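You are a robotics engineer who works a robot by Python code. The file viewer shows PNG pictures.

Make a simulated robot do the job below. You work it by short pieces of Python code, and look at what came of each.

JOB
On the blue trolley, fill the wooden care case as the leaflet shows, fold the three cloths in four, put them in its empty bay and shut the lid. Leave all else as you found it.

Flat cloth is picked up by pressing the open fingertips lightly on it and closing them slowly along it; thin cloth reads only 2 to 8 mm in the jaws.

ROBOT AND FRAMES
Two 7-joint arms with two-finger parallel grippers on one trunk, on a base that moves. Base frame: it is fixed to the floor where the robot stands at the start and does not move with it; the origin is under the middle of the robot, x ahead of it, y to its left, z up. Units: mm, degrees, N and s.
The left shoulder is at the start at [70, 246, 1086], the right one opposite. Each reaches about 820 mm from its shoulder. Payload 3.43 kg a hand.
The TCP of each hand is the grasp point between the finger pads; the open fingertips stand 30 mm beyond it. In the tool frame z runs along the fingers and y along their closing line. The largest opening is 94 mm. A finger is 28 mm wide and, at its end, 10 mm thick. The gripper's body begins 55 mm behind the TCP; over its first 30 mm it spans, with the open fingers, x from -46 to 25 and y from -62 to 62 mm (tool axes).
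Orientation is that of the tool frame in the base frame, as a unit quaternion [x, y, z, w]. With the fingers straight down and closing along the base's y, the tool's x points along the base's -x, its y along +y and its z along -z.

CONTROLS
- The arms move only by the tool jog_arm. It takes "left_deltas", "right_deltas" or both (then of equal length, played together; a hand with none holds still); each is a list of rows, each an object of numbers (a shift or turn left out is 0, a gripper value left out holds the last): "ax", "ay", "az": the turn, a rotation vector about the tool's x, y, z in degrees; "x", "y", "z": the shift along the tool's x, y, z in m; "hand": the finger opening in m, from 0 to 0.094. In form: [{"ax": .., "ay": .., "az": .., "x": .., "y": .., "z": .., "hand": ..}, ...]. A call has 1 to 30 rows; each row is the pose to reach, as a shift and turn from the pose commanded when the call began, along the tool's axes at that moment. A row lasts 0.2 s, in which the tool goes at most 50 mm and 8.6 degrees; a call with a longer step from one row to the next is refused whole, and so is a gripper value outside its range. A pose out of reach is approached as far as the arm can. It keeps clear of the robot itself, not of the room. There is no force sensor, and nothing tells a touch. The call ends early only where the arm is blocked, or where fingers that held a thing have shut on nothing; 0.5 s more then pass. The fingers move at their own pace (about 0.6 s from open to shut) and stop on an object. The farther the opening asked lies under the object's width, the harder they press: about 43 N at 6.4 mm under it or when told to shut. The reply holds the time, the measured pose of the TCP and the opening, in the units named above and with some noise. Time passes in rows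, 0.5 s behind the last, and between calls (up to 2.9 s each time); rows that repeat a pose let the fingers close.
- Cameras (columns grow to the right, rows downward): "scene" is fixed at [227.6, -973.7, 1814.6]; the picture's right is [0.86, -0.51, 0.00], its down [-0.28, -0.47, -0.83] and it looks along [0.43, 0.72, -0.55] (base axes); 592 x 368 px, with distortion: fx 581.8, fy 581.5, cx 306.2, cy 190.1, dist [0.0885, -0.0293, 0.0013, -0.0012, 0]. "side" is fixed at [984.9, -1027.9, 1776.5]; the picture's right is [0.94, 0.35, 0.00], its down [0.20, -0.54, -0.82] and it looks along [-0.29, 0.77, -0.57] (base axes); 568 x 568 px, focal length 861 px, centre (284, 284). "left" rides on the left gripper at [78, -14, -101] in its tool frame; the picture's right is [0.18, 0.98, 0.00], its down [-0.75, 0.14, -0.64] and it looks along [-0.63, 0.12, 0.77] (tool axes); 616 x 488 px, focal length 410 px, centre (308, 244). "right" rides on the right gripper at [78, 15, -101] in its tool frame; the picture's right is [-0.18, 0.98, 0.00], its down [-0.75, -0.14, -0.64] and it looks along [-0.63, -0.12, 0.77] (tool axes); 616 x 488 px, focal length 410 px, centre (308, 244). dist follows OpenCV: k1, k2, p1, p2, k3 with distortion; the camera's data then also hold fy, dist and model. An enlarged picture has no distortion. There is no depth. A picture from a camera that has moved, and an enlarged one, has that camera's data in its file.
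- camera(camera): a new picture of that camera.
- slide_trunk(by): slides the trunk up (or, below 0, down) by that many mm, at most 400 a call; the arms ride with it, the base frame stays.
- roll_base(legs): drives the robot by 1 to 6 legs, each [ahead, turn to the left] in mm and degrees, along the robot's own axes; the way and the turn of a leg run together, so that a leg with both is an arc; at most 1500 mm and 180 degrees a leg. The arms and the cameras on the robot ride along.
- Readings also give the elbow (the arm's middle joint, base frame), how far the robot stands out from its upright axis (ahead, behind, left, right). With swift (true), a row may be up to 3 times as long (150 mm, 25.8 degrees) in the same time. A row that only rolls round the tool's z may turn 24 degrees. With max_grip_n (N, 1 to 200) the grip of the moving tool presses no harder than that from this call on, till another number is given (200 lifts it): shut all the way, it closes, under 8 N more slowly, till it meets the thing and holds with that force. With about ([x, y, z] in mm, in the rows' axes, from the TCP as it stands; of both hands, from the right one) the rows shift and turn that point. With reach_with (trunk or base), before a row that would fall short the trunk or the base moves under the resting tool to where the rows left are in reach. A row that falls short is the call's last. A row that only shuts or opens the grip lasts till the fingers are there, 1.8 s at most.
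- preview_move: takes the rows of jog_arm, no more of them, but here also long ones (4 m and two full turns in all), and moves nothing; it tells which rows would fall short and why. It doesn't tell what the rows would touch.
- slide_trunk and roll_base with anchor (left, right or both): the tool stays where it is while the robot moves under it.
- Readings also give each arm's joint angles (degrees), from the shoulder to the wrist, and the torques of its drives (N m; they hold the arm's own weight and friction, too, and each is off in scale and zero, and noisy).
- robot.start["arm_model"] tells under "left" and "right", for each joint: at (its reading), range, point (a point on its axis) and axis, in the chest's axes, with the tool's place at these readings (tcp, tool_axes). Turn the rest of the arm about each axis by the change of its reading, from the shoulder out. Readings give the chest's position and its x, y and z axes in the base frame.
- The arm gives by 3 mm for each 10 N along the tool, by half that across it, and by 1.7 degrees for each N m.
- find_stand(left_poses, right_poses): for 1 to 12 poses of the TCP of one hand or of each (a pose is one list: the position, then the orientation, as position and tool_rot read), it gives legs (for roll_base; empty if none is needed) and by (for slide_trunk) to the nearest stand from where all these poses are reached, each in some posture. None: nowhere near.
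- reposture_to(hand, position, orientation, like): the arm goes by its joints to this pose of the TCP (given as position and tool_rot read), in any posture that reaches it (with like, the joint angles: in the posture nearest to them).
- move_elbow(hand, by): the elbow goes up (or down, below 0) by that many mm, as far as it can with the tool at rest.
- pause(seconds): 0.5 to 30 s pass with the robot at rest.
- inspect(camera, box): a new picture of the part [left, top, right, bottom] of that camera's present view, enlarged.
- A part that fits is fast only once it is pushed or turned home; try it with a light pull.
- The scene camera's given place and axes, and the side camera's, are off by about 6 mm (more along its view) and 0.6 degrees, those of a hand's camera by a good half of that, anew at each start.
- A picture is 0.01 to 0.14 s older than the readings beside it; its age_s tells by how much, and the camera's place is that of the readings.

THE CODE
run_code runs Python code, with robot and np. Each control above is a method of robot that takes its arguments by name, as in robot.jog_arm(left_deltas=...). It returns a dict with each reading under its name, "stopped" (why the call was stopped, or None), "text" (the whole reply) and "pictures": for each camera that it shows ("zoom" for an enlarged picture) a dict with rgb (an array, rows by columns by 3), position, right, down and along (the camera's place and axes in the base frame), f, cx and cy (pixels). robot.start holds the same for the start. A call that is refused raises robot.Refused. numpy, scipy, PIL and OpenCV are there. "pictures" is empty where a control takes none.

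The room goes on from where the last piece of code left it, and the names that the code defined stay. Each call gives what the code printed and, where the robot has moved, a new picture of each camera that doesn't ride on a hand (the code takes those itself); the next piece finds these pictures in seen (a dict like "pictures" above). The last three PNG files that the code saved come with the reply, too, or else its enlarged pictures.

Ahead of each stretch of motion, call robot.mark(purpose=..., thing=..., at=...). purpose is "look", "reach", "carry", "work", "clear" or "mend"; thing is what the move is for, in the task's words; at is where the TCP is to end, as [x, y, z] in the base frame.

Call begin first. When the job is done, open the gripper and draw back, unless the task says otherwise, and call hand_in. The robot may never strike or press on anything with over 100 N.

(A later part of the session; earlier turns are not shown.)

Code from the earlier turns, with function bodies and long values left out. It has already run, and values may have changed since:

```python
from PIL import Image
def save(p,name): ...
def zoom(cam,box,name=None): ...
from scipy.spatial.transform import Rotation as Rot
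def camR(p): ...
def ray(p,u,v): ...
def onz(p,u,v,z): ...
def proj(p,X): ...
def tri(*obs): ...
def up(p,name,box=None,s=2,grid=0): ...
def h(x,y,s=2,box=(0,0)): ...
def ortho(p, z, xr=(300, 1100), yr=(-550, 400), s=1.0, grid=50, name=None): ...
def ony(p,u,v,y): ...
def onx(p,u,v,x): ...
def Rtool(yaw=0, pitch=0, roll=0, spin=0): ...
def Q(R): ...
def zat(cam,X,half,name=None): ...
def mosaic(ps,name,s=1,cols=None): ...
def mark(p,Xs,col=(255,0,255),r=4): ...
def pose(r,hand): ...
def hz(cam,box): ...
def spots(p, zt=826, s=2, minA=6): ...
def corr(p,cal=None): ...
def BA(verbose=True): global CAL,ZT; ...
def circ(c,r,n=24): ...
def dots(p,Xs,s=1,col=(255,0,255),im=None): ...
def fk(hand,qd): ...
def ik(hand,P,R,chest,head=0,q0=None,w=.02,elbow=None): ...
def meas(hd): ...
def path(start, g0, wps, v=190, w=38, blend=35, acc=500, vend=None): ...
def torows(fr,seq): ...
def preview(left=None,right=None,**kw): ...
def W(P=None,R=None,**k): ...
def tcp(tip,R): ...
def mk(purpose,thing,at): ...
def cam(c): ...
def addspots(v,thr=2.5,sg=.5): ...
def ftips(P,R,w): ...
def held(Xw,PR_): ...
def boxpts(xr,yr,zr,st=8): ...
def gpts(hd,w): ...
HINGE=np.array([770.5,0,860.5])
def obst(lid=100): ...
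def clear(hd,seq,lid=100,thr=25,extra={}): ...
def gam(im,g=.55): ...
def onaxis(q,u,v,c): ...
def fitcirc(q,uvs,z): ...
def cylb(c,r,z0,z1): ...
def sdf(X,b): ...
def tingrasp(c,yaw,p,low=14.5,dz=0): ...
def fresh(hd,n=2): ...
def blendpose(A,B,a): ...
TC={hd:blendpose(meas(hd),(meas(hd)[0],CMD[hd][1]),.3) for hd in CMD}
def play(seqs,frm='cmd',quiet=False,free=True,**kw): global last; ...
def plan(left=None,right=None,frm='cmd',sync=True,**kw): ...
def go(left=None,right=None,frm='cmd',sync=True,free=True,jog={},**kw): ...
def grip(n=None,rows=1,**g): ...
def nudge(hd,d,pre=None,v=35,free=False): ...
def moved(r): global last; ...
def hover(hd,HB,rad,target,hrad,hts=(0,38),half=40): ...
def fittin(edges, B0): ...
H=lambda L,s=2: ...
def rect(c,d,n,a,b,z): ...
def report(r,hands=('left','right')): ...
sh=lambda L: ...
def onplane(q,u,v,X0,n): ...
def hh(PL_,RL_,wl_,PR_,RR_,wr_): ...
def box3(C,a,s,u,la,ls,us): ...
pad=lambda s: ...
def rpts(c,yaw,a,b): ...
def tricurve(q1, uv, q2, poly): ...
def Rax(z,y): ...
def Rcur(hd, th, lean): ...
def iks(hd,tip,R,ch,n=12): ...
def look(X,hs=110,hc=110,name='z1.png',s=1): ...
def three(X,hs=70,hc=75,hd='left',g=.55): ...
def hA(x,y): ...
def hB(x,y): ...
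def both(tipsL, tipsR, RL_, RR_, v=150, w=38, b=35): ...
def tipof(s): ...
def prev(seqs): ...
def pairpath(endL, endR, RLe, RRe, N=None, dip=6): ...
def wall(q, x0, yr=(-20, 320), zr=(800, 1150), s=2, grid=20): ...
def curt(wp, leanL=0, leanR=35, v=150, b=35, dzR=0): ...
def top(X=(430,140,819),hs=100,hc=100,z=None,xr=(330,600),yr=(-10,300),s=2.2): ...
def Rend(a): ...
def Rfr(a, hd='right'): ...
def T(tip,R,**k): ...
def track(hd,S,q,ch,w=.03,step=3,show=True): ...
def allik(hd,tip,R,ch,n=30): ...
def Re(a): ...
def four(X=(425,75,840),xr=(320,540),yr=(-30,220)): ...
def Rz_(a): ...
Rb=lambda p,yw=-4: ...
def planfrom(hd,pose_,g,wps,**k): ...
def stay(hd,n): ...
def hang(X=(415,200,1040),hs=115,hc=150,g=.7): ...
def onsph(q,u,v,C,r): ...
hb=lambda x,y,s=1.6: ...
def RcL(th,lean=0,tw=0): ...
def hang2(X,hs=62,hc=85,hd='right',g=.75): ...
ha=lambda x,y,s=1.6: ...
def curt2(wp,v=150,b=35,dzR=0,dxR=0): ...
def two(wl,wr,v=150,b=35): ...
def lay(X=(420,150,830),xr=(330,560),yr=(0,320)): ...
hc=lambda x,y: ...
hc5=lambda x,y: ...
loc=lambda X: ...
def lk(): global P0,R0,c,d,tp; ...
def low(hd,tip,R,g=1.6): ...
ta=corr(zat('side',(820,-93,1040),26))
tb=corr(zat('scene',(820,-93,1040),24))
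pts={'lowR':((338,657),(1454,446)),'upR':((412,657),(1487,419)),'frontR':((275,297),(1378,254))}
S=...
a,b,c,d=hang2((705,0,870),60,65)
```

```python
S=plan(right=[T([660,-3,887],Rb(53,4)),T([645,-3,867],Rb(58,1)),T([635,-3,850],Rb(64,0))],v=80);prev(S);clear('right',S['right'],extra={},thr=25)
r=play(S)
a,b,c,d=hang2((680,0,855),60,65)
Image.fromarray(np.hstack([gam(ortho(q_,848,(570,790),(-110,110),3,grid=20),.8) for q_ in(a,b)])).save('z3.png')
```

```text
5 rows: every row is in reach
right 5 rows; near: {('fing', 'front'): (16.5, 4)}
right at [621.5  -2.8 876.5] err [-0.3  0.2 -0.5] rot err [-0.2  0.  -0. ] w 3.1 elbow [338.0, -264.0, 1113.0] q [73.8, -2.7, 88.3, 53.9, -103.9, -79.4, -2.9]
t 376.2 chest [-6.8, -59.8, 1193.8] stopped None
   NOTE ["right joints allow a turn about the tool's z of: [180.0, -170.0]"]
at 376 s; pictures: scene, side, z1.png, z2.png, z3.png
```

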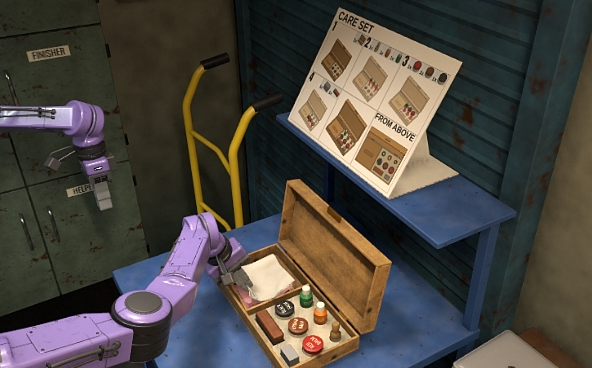

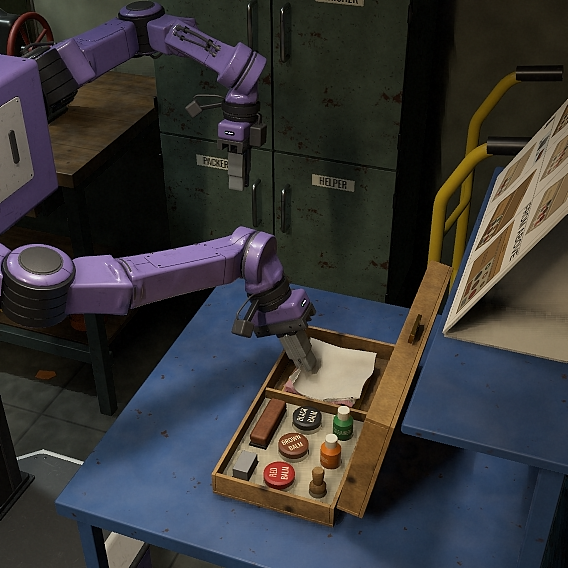

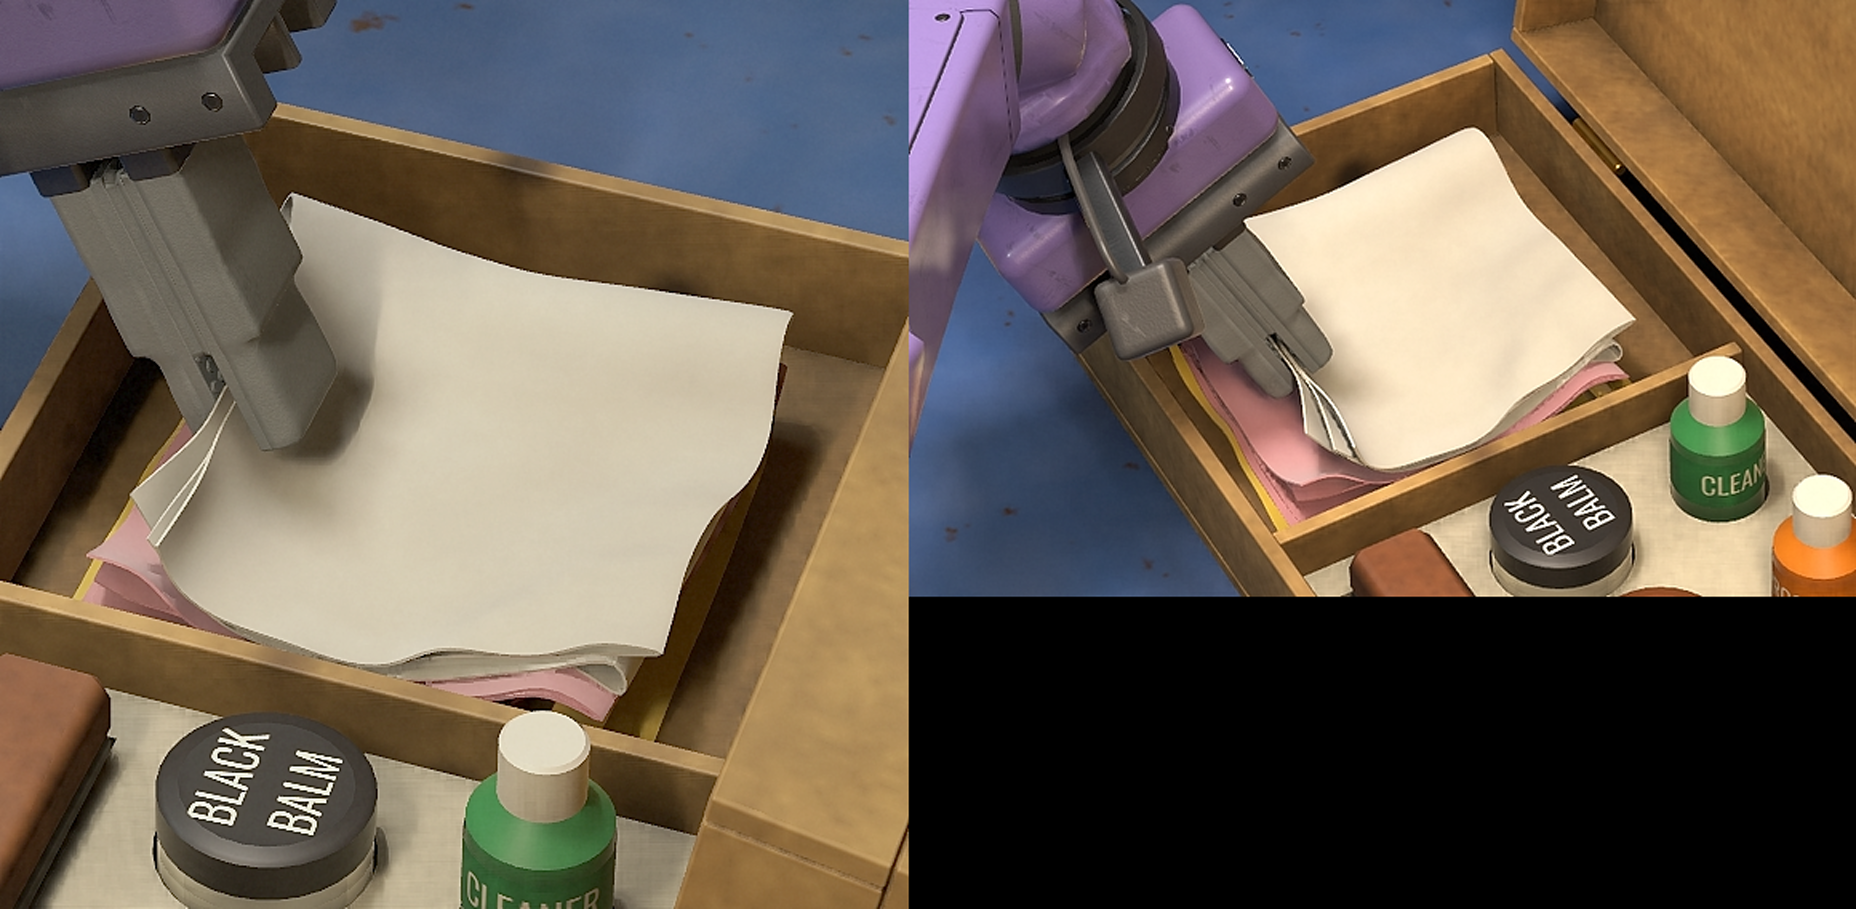

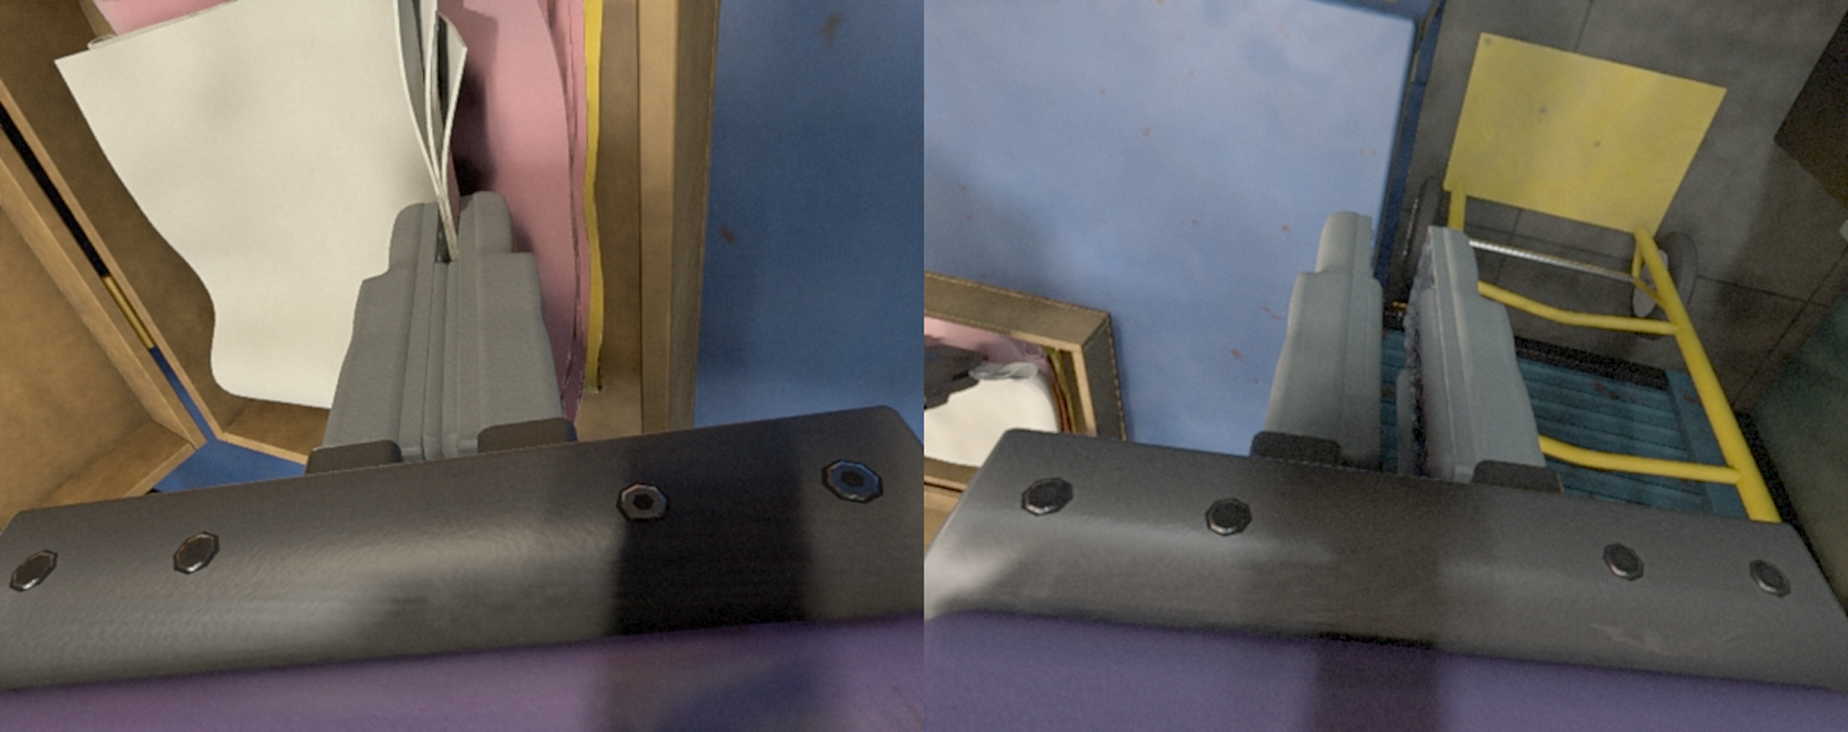

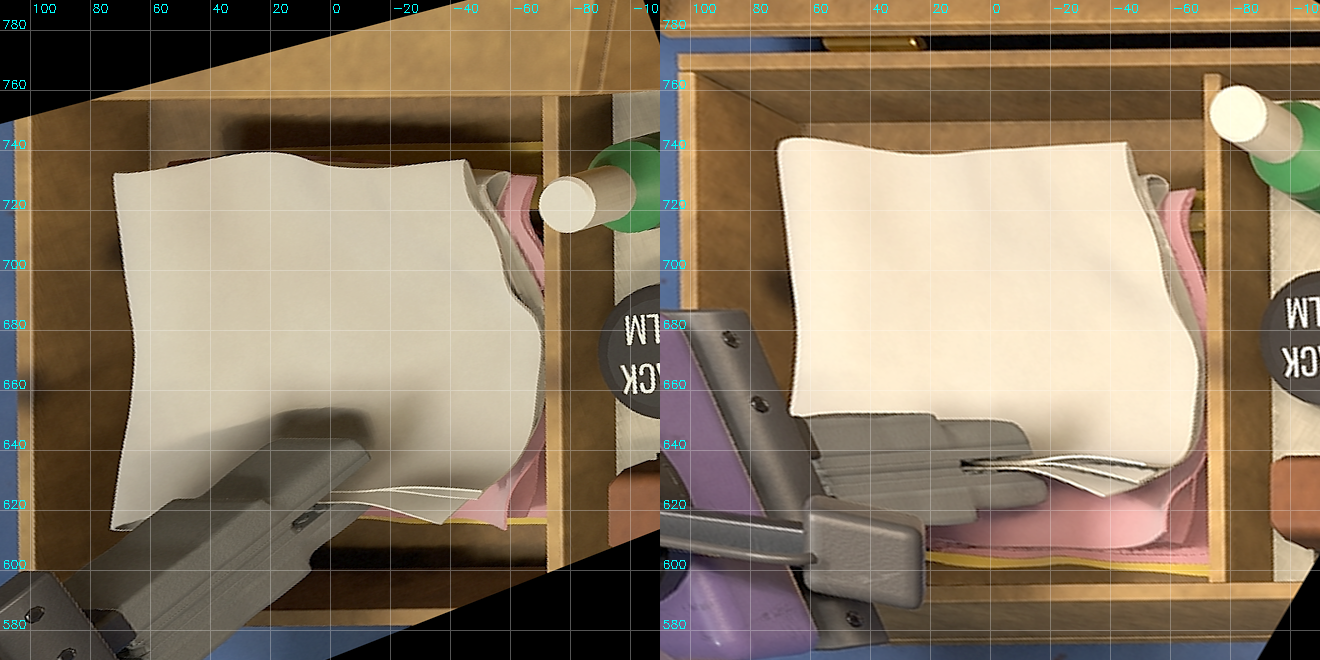

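```python
hs_=lambda x,y:(h(x,y,1.5)[0]-568,h(x,y,1.5)[1])
tab={}
for k,p,q in [('nTF',(400,418),(1458,276)),('nTB',(461,436),(1493,269)),('nBF',(355,554),(1438,383)),('nBB',(420,569),(1473,377)),('fTF',(530,83),(1235,76)),('fTB',(592,102),(1268,68))]:
    X,e=tri((ta,*h(*p,1.5)),(tb,*hs_(*q)));tab[k]=X;print(k,X.round(1),e)
print(HINGE)
Hx,Hz=770.5,860.5
for k,X in tab.items(): v=X[[0,2]]-[Hx,Hz];print(k,np.linalg.norm(v).round(1),np.degrees(np.arctan2(v[1],-v[0])).round(1))
print(obst(100));print(obst(0));print({k:(v.min(0).round(),v.max(0).round()) for k,v in gpts('right',60).items()})
```

```text
nTF [ 819.9 -115.7 1052.4] [0.1, 0.1]
nTB [ 825.  -115.5 1051.6] [0.3, 0.3]
nBF [ 817.4 -116.  1037.6] [0.1, 0.1]
nBB [ 822.7 -115.4 1036.5] [0.5, 0.5]
fTF [ 819.2  -67.  1052.4] [0.1, 0.1]
fTB [ 824.5  -66.3 1051.3] [0.1, 0.1]
[770.5   0.  860.5]
nTF 198.2 104.4
nTB 198.7 105.9
nBF 183.2 104.8
nBB 183.6 106.5
fTF 198.0 104.2
fTB 198.2 105.8
{'table': (array([710. , -59. , 808.1]), array([330. , 311. ,  11.1]), array([[1., 0., 0.],
       [0., 1., 0.],
       [0., 0., 1.]])), 'shelf': (array([ 967.5,  -57. , 1121. ]), array([102.5, 313. ,  11. ]), array([[1., 0., 0.],
       [0., 1., 0.],
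       [0., 0., 1.]])), 'postR': (array([1024. , -353. ,  964.5]), array([ 14. ,  14. , 145.5]), array([[1., 0., 0.],
       [0., 1., 0.],
       [0., 0., 1.]])), 'postL': (array([1024. ,  238. ,  964.5]), array([ 14. ,  14. , 145.5]), array([[1., 0., 0.],
       [0., 1., 0.],
       [0., 0., 1.]])), 'front': (array([589. , -94. , 839.8]), array([  4. , 184. ,  20.8]), array([[1., 0., 0.],
       [0., 1., 0.],
       [0., 0., 1.]])), 'back': (array([765.8, -94. , 839.8]), array([  3.8, 184. ,  20.8]), array([[1., 0., 0.],
       [0., 1., 0.],
       [0., 0., 1.]])), 'cl': (array([677. ,  86.5, 839.8]), array([92. ,  3.5, 20.8]), array([[1., 0., 0.],
       [0., 1., 0.],
       [0., 0., 1.]])), 'cr': (array([ 677. , -274.2,  839.8]), array([92. ,  3.8, 20.8]), array([[1., 0., 0.],
       [0., 1., 0.],
       [0., 0., 1.]])), 'div': (array([677.5, -84.5, 837.5]), array([84.5,  3.5, 18.5]), array([[1., 0., 0.],
       [0., 1., 0.],
       [0., 0., 1.]])), 'foam': (array([ 677.5, -179. ,  828. ]), array([84.5, 91. ,  9. ]), array([[1., 0., 0.],
       [0., 1., 0.],
       [0., 0., 1.]])), 'truck': (array([775., 329., 520.]), array([ 25.,  21., 520.]), array([[1., 0., 0.],
       [0., 1., 0.],
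       [0., 0., 1.]])), 'truckh': (array([ 855.,  320., 1095.]), array([75., 18., 65.]), array([[1., 0., 0.],
       [0., 1., 0.],
       [0., 0., 1.]])), 'wall': (array([1137.5,    0. , 1000. ]), array([  62.5,  900. , 1000. ]), array([[1., 0., 0.],
       [0., 1., 0.],
       [0., 0., 1.]])), 'lid': (array([805.3, -93. , 948.3]), array([ 93, 185,  19]), array([[-0.2,  0. ,  1. ],
       [ 0. ,  1. ,  0. ],
       [-1. ,  0. , -0.2]]))}
{'table': (array([710. , -59. , 808.1]), array([330. , 311. ,  11.1]), array([[1., 0., 0.],
       [0., 1., 0.],
       [0., 0., 1.]])), 'shelf': (array([ 967.5,  -57. , 1121. ]), array([102.5, 313. ,  11. ]), array([[1., 0., 0.],
       [0., 1., 0.],
       [0., 0., 1.]])), 'postR': (array([1024. , -353. ,  964.5]), array([ 14. ,  14. , 145.5]), array([[1., 0., 0.],
       [0., 1., 0.],
       [0., 0., 1.]])), 'postL': (array([1024. ,  238. ,  964.5]), array([ 14. ,  14. , 145.5]), array([[1., 0., 0.],
       [0., 1., 0.],
       [0., 0., 1.]])), 'front': (array([589. , -94. , 839.8]), array([  4. , 184. ,  20.8]), array([[1., 0., 0.],
       [0., 1., 0.],
       [0., 0., 1.]])), 'back': (array([765.8, -94. , 839.8]), array([  3.8, 184. ,  20.8]), array([[1., 0., 0.],
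       [0., 1., 0.],
       [0., 0., 1.]])), 'cl': (array([677. ,  86.5, 839.8]), array([92. ,  3.5, 20.8]), array([[1., 0., 0.],
       [0., 1., 0.],
       [0., 0., 1.]])), 'cr': (array([ 677. , -274.2,  839.8]), array([92. ,  3.8, 20.8]), array([[1., 0., 0.],
       [0., 1., 0.],
       [0., 0., 1.]])), 'div': (array([677.5, -84.5, 837.5]), array([84.5,  3.5, 18.5]), array([[1., 0., 0.],
       [0., 1., 0.],
       [0., 0., 1.]])), 'foam': (array([ 677.5, -179. ,  828. ]), array([84.5, 91. ,  9. ]), array([[1., 0., 0.],
       [0., 1., 0.],
       [0., 0., 1.]])), 'truck': (array([775., 329., 520.]), array([ 25.,  21., 520.]), array([[1., 0., 0.],
       [0., 1., 0.],
       [0., 0., 1.]])), 'truckh': (array([ 855.,  320., 1095.]), array([75., 18., 65.]), array([[1., 0., 0.],
       [0., 1., 0.],
       [0., 0., 1.]])), 'wall': (array([1137.5,    0. , 1000. ]), array([  62.5,  900. , 1000. ]), array([[1., 0., 0.],
       [0., 1., 0.],
       [0., 0., 1.]])), 'lid': (array([678. , -93. , 879.5]), array([ 93, 185,  19]), array([[1., 0., 0.],
       [0., 1., 0.],
       [0., 0., 1.]]))}
{'fing': (array([-14., -47., -55.]), array([14., 47., 30.])), 'body': (array([ -50.,  -47., -150.]), array([ 32.,  47., -52.])), 'cam': (array([  70.,   -2., -128.]), array([105.,  32., -95.])), 'wrist': (array([ -54.,  -52., -244.]), array([  54.,   55., -136.]))}
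at 376 s; pictures: none, as the robot has not moved
```

```python
hb_=corr(zat('scene',(772,35,862),16));hr=corr(hz('right',[40,170,160,310]));mosaic([gam(hb_['rgb'],.8),gam(hr['rgb'],.7)],'z1.png',1.5)
sa=corr(zat('side',(785,-278,865),24));sb=corr(zat('scene',(785,-278,865),24));mosaic([gam(sa['rgb'],.55),gam(sb['rgb'],.7)],'z2.png',1.5)
ua=corr(zat('side',(820,-278,1030),24));ub=corr(zat('scene',(820,-278,1030),24));mosaic([gam(ua['rgb'],.55),gam(ub['rgb'],.7)],'z3.png',1.5)
```

```text
at 376 s; pictures: z1.png, z2.png, z3.png
```

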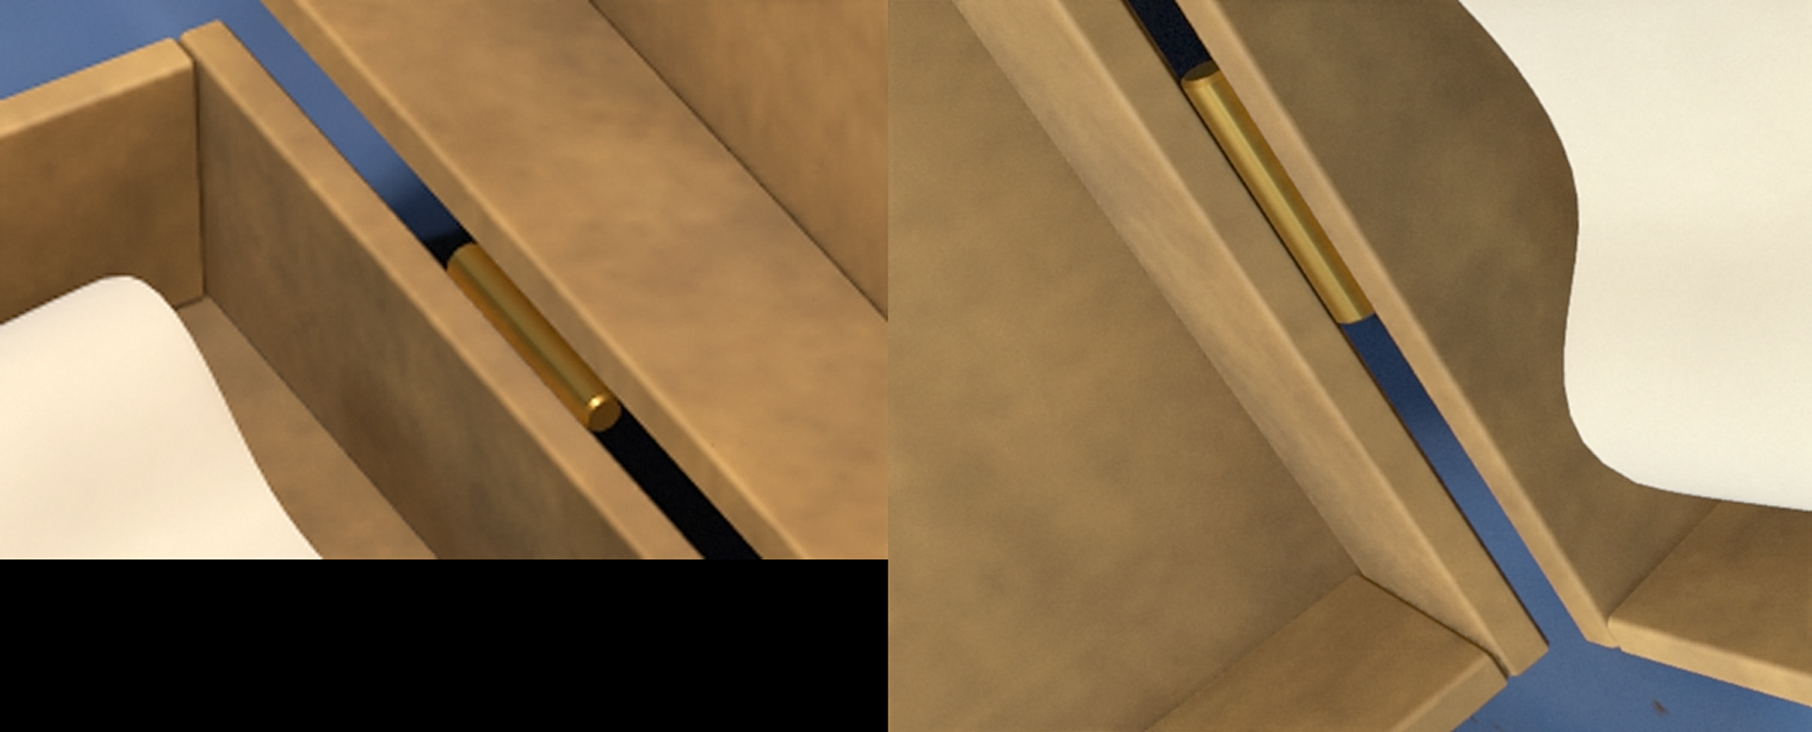

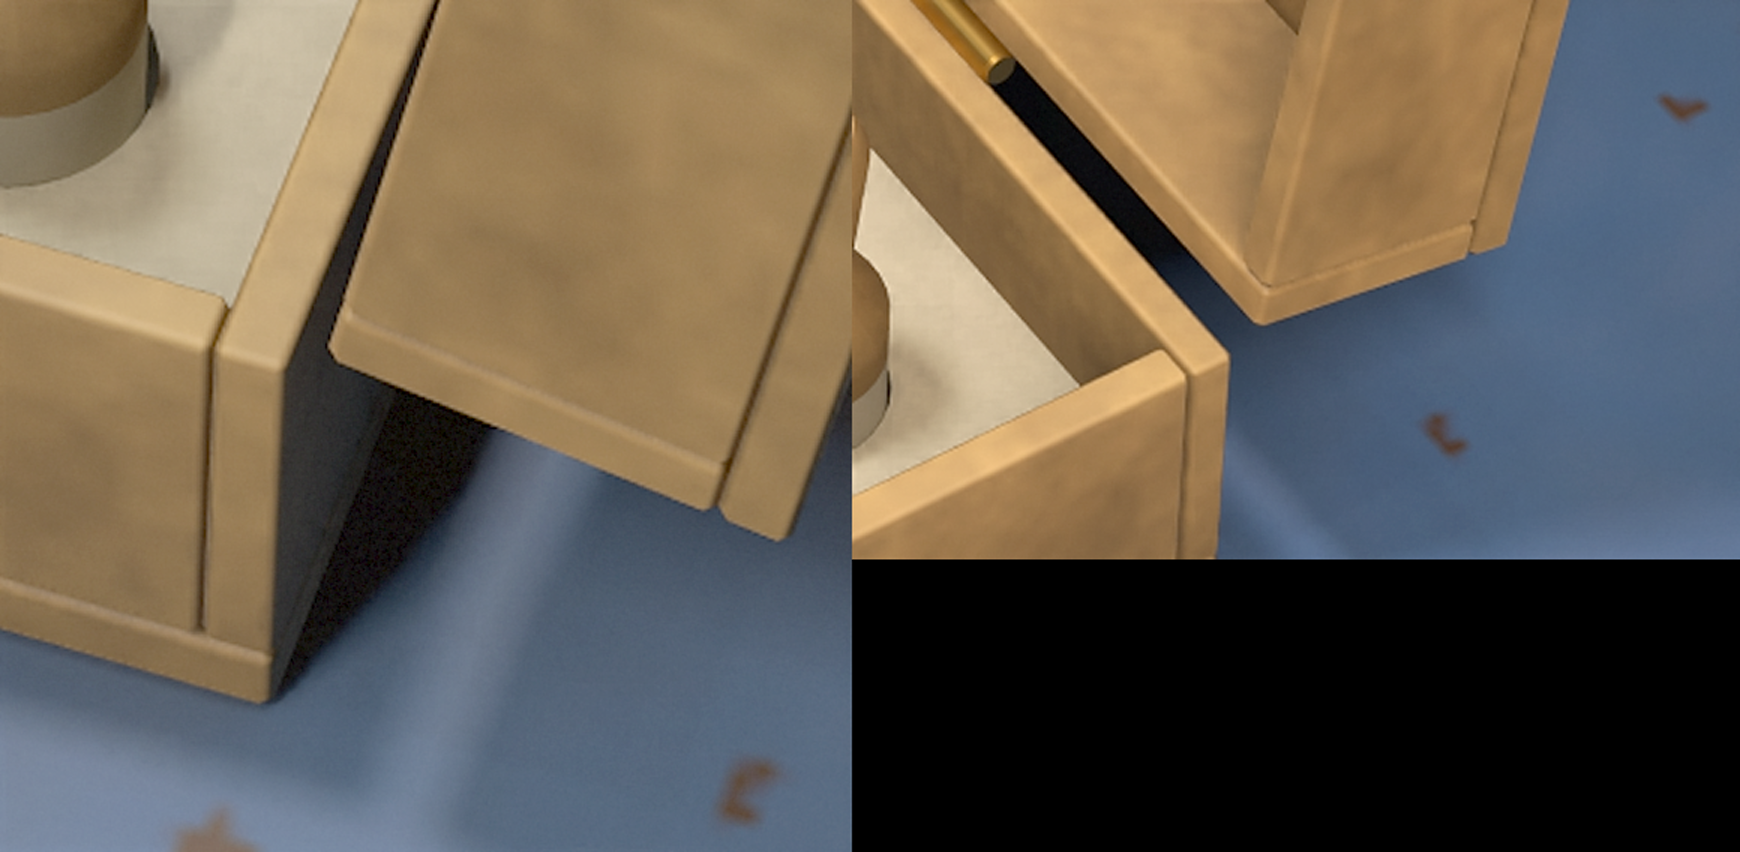

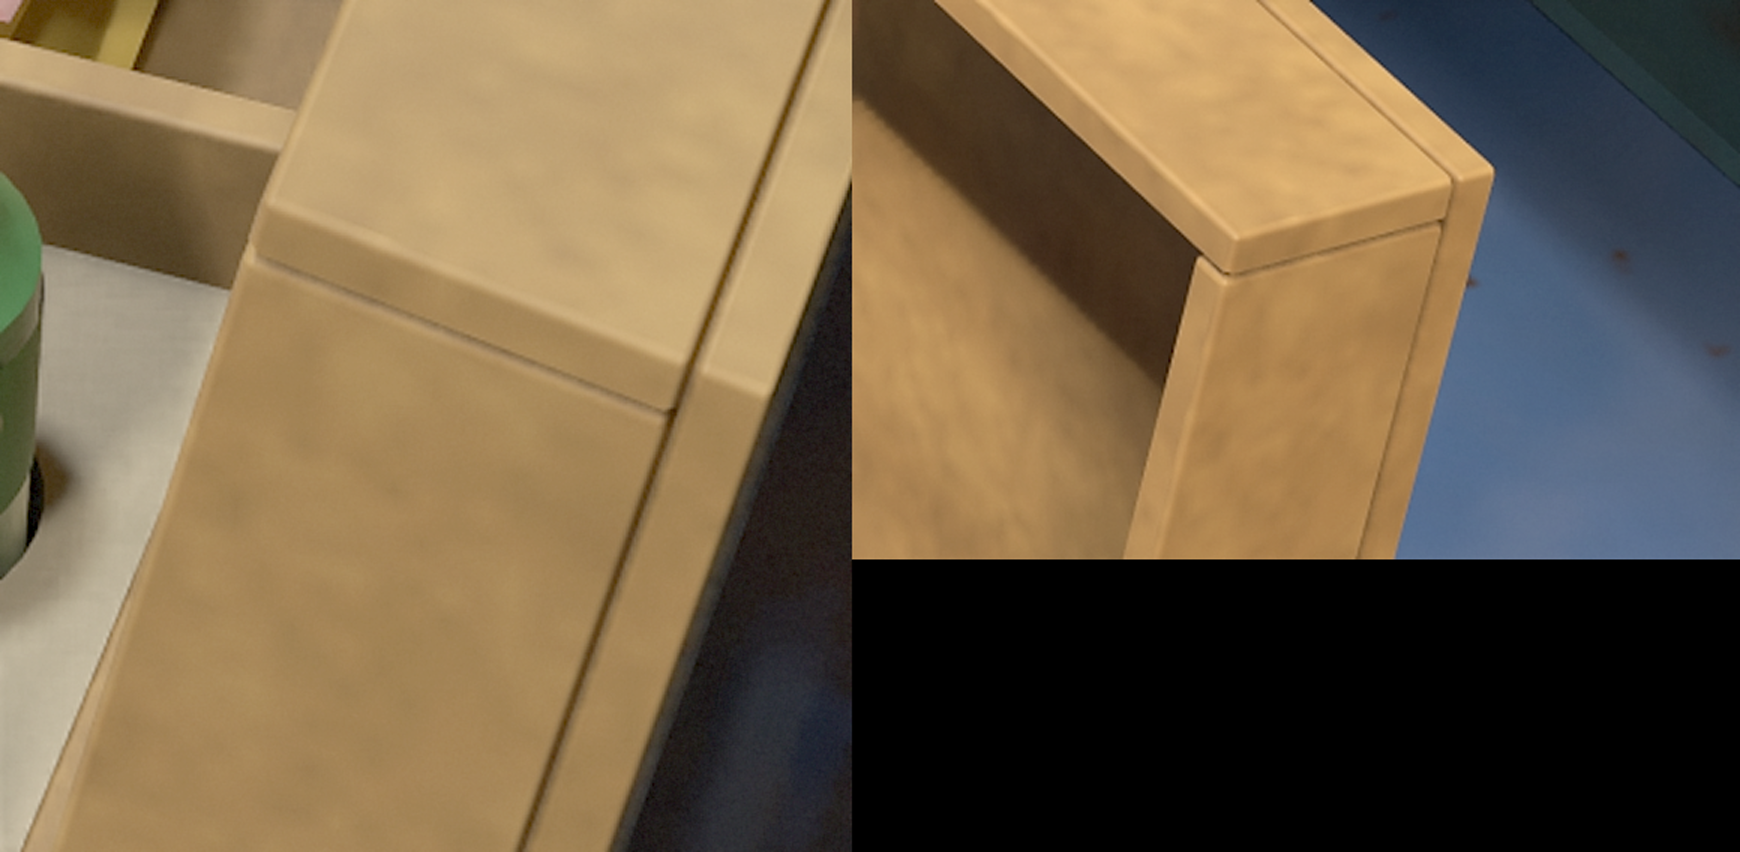

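```python
hr_=lambda x,y:(h(x,y,1.5)[0]-592,h(x,y,1.5)[1])
print('pin near',tri((hb_,*h(603,413,1.5)),(hr,*hr_(1199,73))))
print('pin far',tri((hb_,*h(464,260,1.5)),(hr,*hr_(1357,312))))
print('case back corner',tri((hb_,*h(219,19,1.5)),(hr,*hr_(1588,642))))
Q={}
for k,A_,B_,p,q in [('caseBackTop',sa,sb,(284,371),(1229,357)),('lidRimBot',sa,sb,(331,360),(1261,325)),('lidTopBot',sa,sb,(784,542),(1506,245)),('lidRimTop',ua,ub,(266,200),(1236,241)),('lidTopTop',ua,ub,(773,392),(1495,172))]:
    X,e=tri((A_,*h(*p,1.5)),(B_,*hs_(*q)));Q[k]=X;print(k,X.round(1),e)
for p,q in(('lidRimBot','lidRimTop'),('lidTopBot','lidTopTop')):
    v=Q[q]-Q[p];print(np.linalg.norm(v),np.degrees(np.arctan2(v[2],-v[0])))
print('right pin',ony(sb,*hs_(1001,69),-278+47), onz(sb,*hs_(1001,69),861))
```

```text
pin near (array([770. ,  12.9, 858.7]), [0.4, 0.4])
pin far (array([769.6,  42.8, 858.5]), [0.4, 0.4])
case back corner (array([766.6,  93.5, 858. ]), [0.6, 0.6])
caseBackTop [ 770.2 -277.8  857.6] [0.1, 0.1]
lidRimBot [ 774.1 -278.5  861.3] [0.1, 0.1]
lidTopBot [ 810.1 -277.8  854.5] [0.1, 0.1]
lidRimTop [ 805.1 -277.1 1039.1] [0.3, 0.3]
lidTopTop [ 841.4 -276.4 1032.6] [0.3, 0.3]
180.46611759426762 99.89737888110353
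180.85241421860357 99.96699333285186
right pin [ 769.6 -231.   863.2] [ 770.8 -229.3  861. ]
at 376 s; pictures: none, as the robot has not moved
```

```python
Rq=TC['right'][1];t0=tipof(TC['right'])
first=[(tcp(t0+[0,0,1],Rq),Rq,11.),(tcp(t0+[-1,0,2],Rq),Rq,11.)]
RT=Rtool(0,16)
rest=planfrom('right',(first[-1][0],Rq),11.,[T(t0+[-1,0,2]-30*Rq[:,2]+[-3,0,0],Rq,g=11,v=60,b=8),T([608,-20,935],Rtool(75,0)@np.eye(3) if False else Rb(68,-12),g=20),T([600,-91,1085],RT,g=74)])
rest=rest['right'] if isinstance(rest,dict) else rest
S={'right':first+list(rest)};prev(S);clear('right',S['right'],extra={},thr=25)
print([tipof(s).round().tolist()+[round(s[2])] for s in S['right']]);print(min(hh(*TC['left'],12,*r_) for r_ in S['right']))
def lidpose(th,rho,d=4.,H=(771.4,858.6),u=194.5,w=16.6,y=-91):
    t=np.radians(th);piv=np.array([H[0]-u*np.cos(t)+w*np.sin(t),y,H[1]+u*np.sin(t)+w*np.cos(t)]);R=Rtool(0,rho-th+90);return piv+d*R[:,2],R
poses=[]
for th in (100,75,50,25,0):
    tip,R=lidpose(th,-28+52*th/100);poses.append(list(tcp(tip,R))+list(Rot.from_matrix(R).as_quat()));print(th,tip.round(1))
print(robot.find_stand(right_poses=poses)['text'])
```

```text
18 rows: every row is in reach
right 18 rows; near: {('fing', 'table'): (24.6, 0), ('fing', 'front'): (10.6, 2)}
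[[635.0, -3.0, 851.0, 11], [634.0, -3.0, 852.0, 11], [629.0, -3.0, 859.0, 11], [623.0, -3.0, 869.0, 11], [618.0, -4.0, 880.0, 11], [614.0, -10.0, 903.0, 15], [609.0, -20.0, 931.0, 19], [608.0, -26.0, 946.0, 24], [606.0, -33.0, 961.0, 29], [606.0, -40.0, 975.0, 35], [605.0, -46.0, 990.0, 40], [604.0, -53.0, 1004.0, 45], [603.0, -60.0, 1019.0, 50], [602.0, -67.0, 1033.0, 55], [602.0, -74.0, 1047.0, 61], [601.0, -80.0, 1062.0, 66], [600.0, -87.0, 1076.0, 71], [600.0, -91.0, 1085.0, 74]]
206.9
100 [ 822.5  -91.  1043.4]
75 [ 738.8  -91.  1047.2]
50 [ 661.6  -91.  1015.1]
25 [605.2 -91.  953.3]
0 [580.4 -91.  873.3]
legs: [[225.0, 0.0]]
by: 0.0
at 376 s; pictures: scene, side
```

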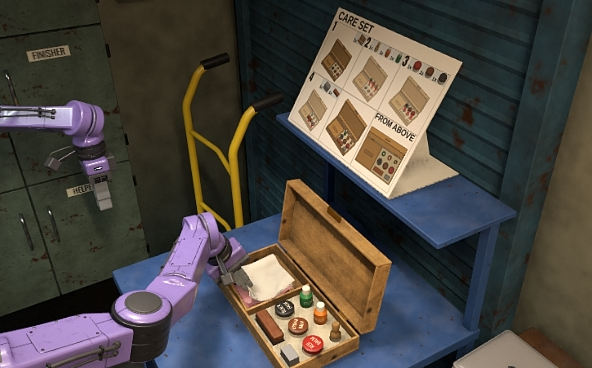

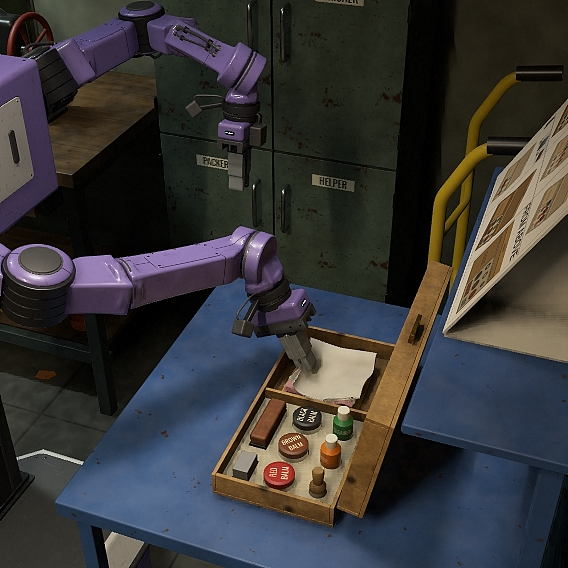

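```python
mk('clear','white cloth in the bay',S['right'][-1][0])
r=play(S)
a=corr(zat('side',(675,-93,850),118));b=corr(zat('scene',(675,-93,850),100));d=corr(cam('right'))
mosaic([gam(a['rgb'],.8),gam(b['rgb'],.9)],'z1.png',1.6)
a2=corr(zat('side',(675,0,850),60));b2=corr(zat('scene',(675,0,850),55))
mosaic([gam(a2['rgb'],.8),gam(b2['rgb'],.9)],'z2.png',1.6)
lf=corr(hz('scene',[285,5,470,200]));mosaic([gam(d['rgb'],.8),lf['rgb']],'z3.png',1.5)
```

```text
right at [ 591.4  -91.3 1113.6] err [-0.3 -0.3 -0.2] rot err [ 0.1  0.  -0.1] w 74.1 elbow [346.0, -359.0, 1231.0] q [96.4, 15.9, 97.9, 74.8, -63.2, -112.9, 94.9]
t 380.8 chest [-6.7, -59.7, 1195.2] stopped None
   NOTE ["right joints allow a turn about the tool's z of: [120.0, -280.0]"]
at 381 s; pictures: scene, side, z1.png, z2.png, z3.png
```

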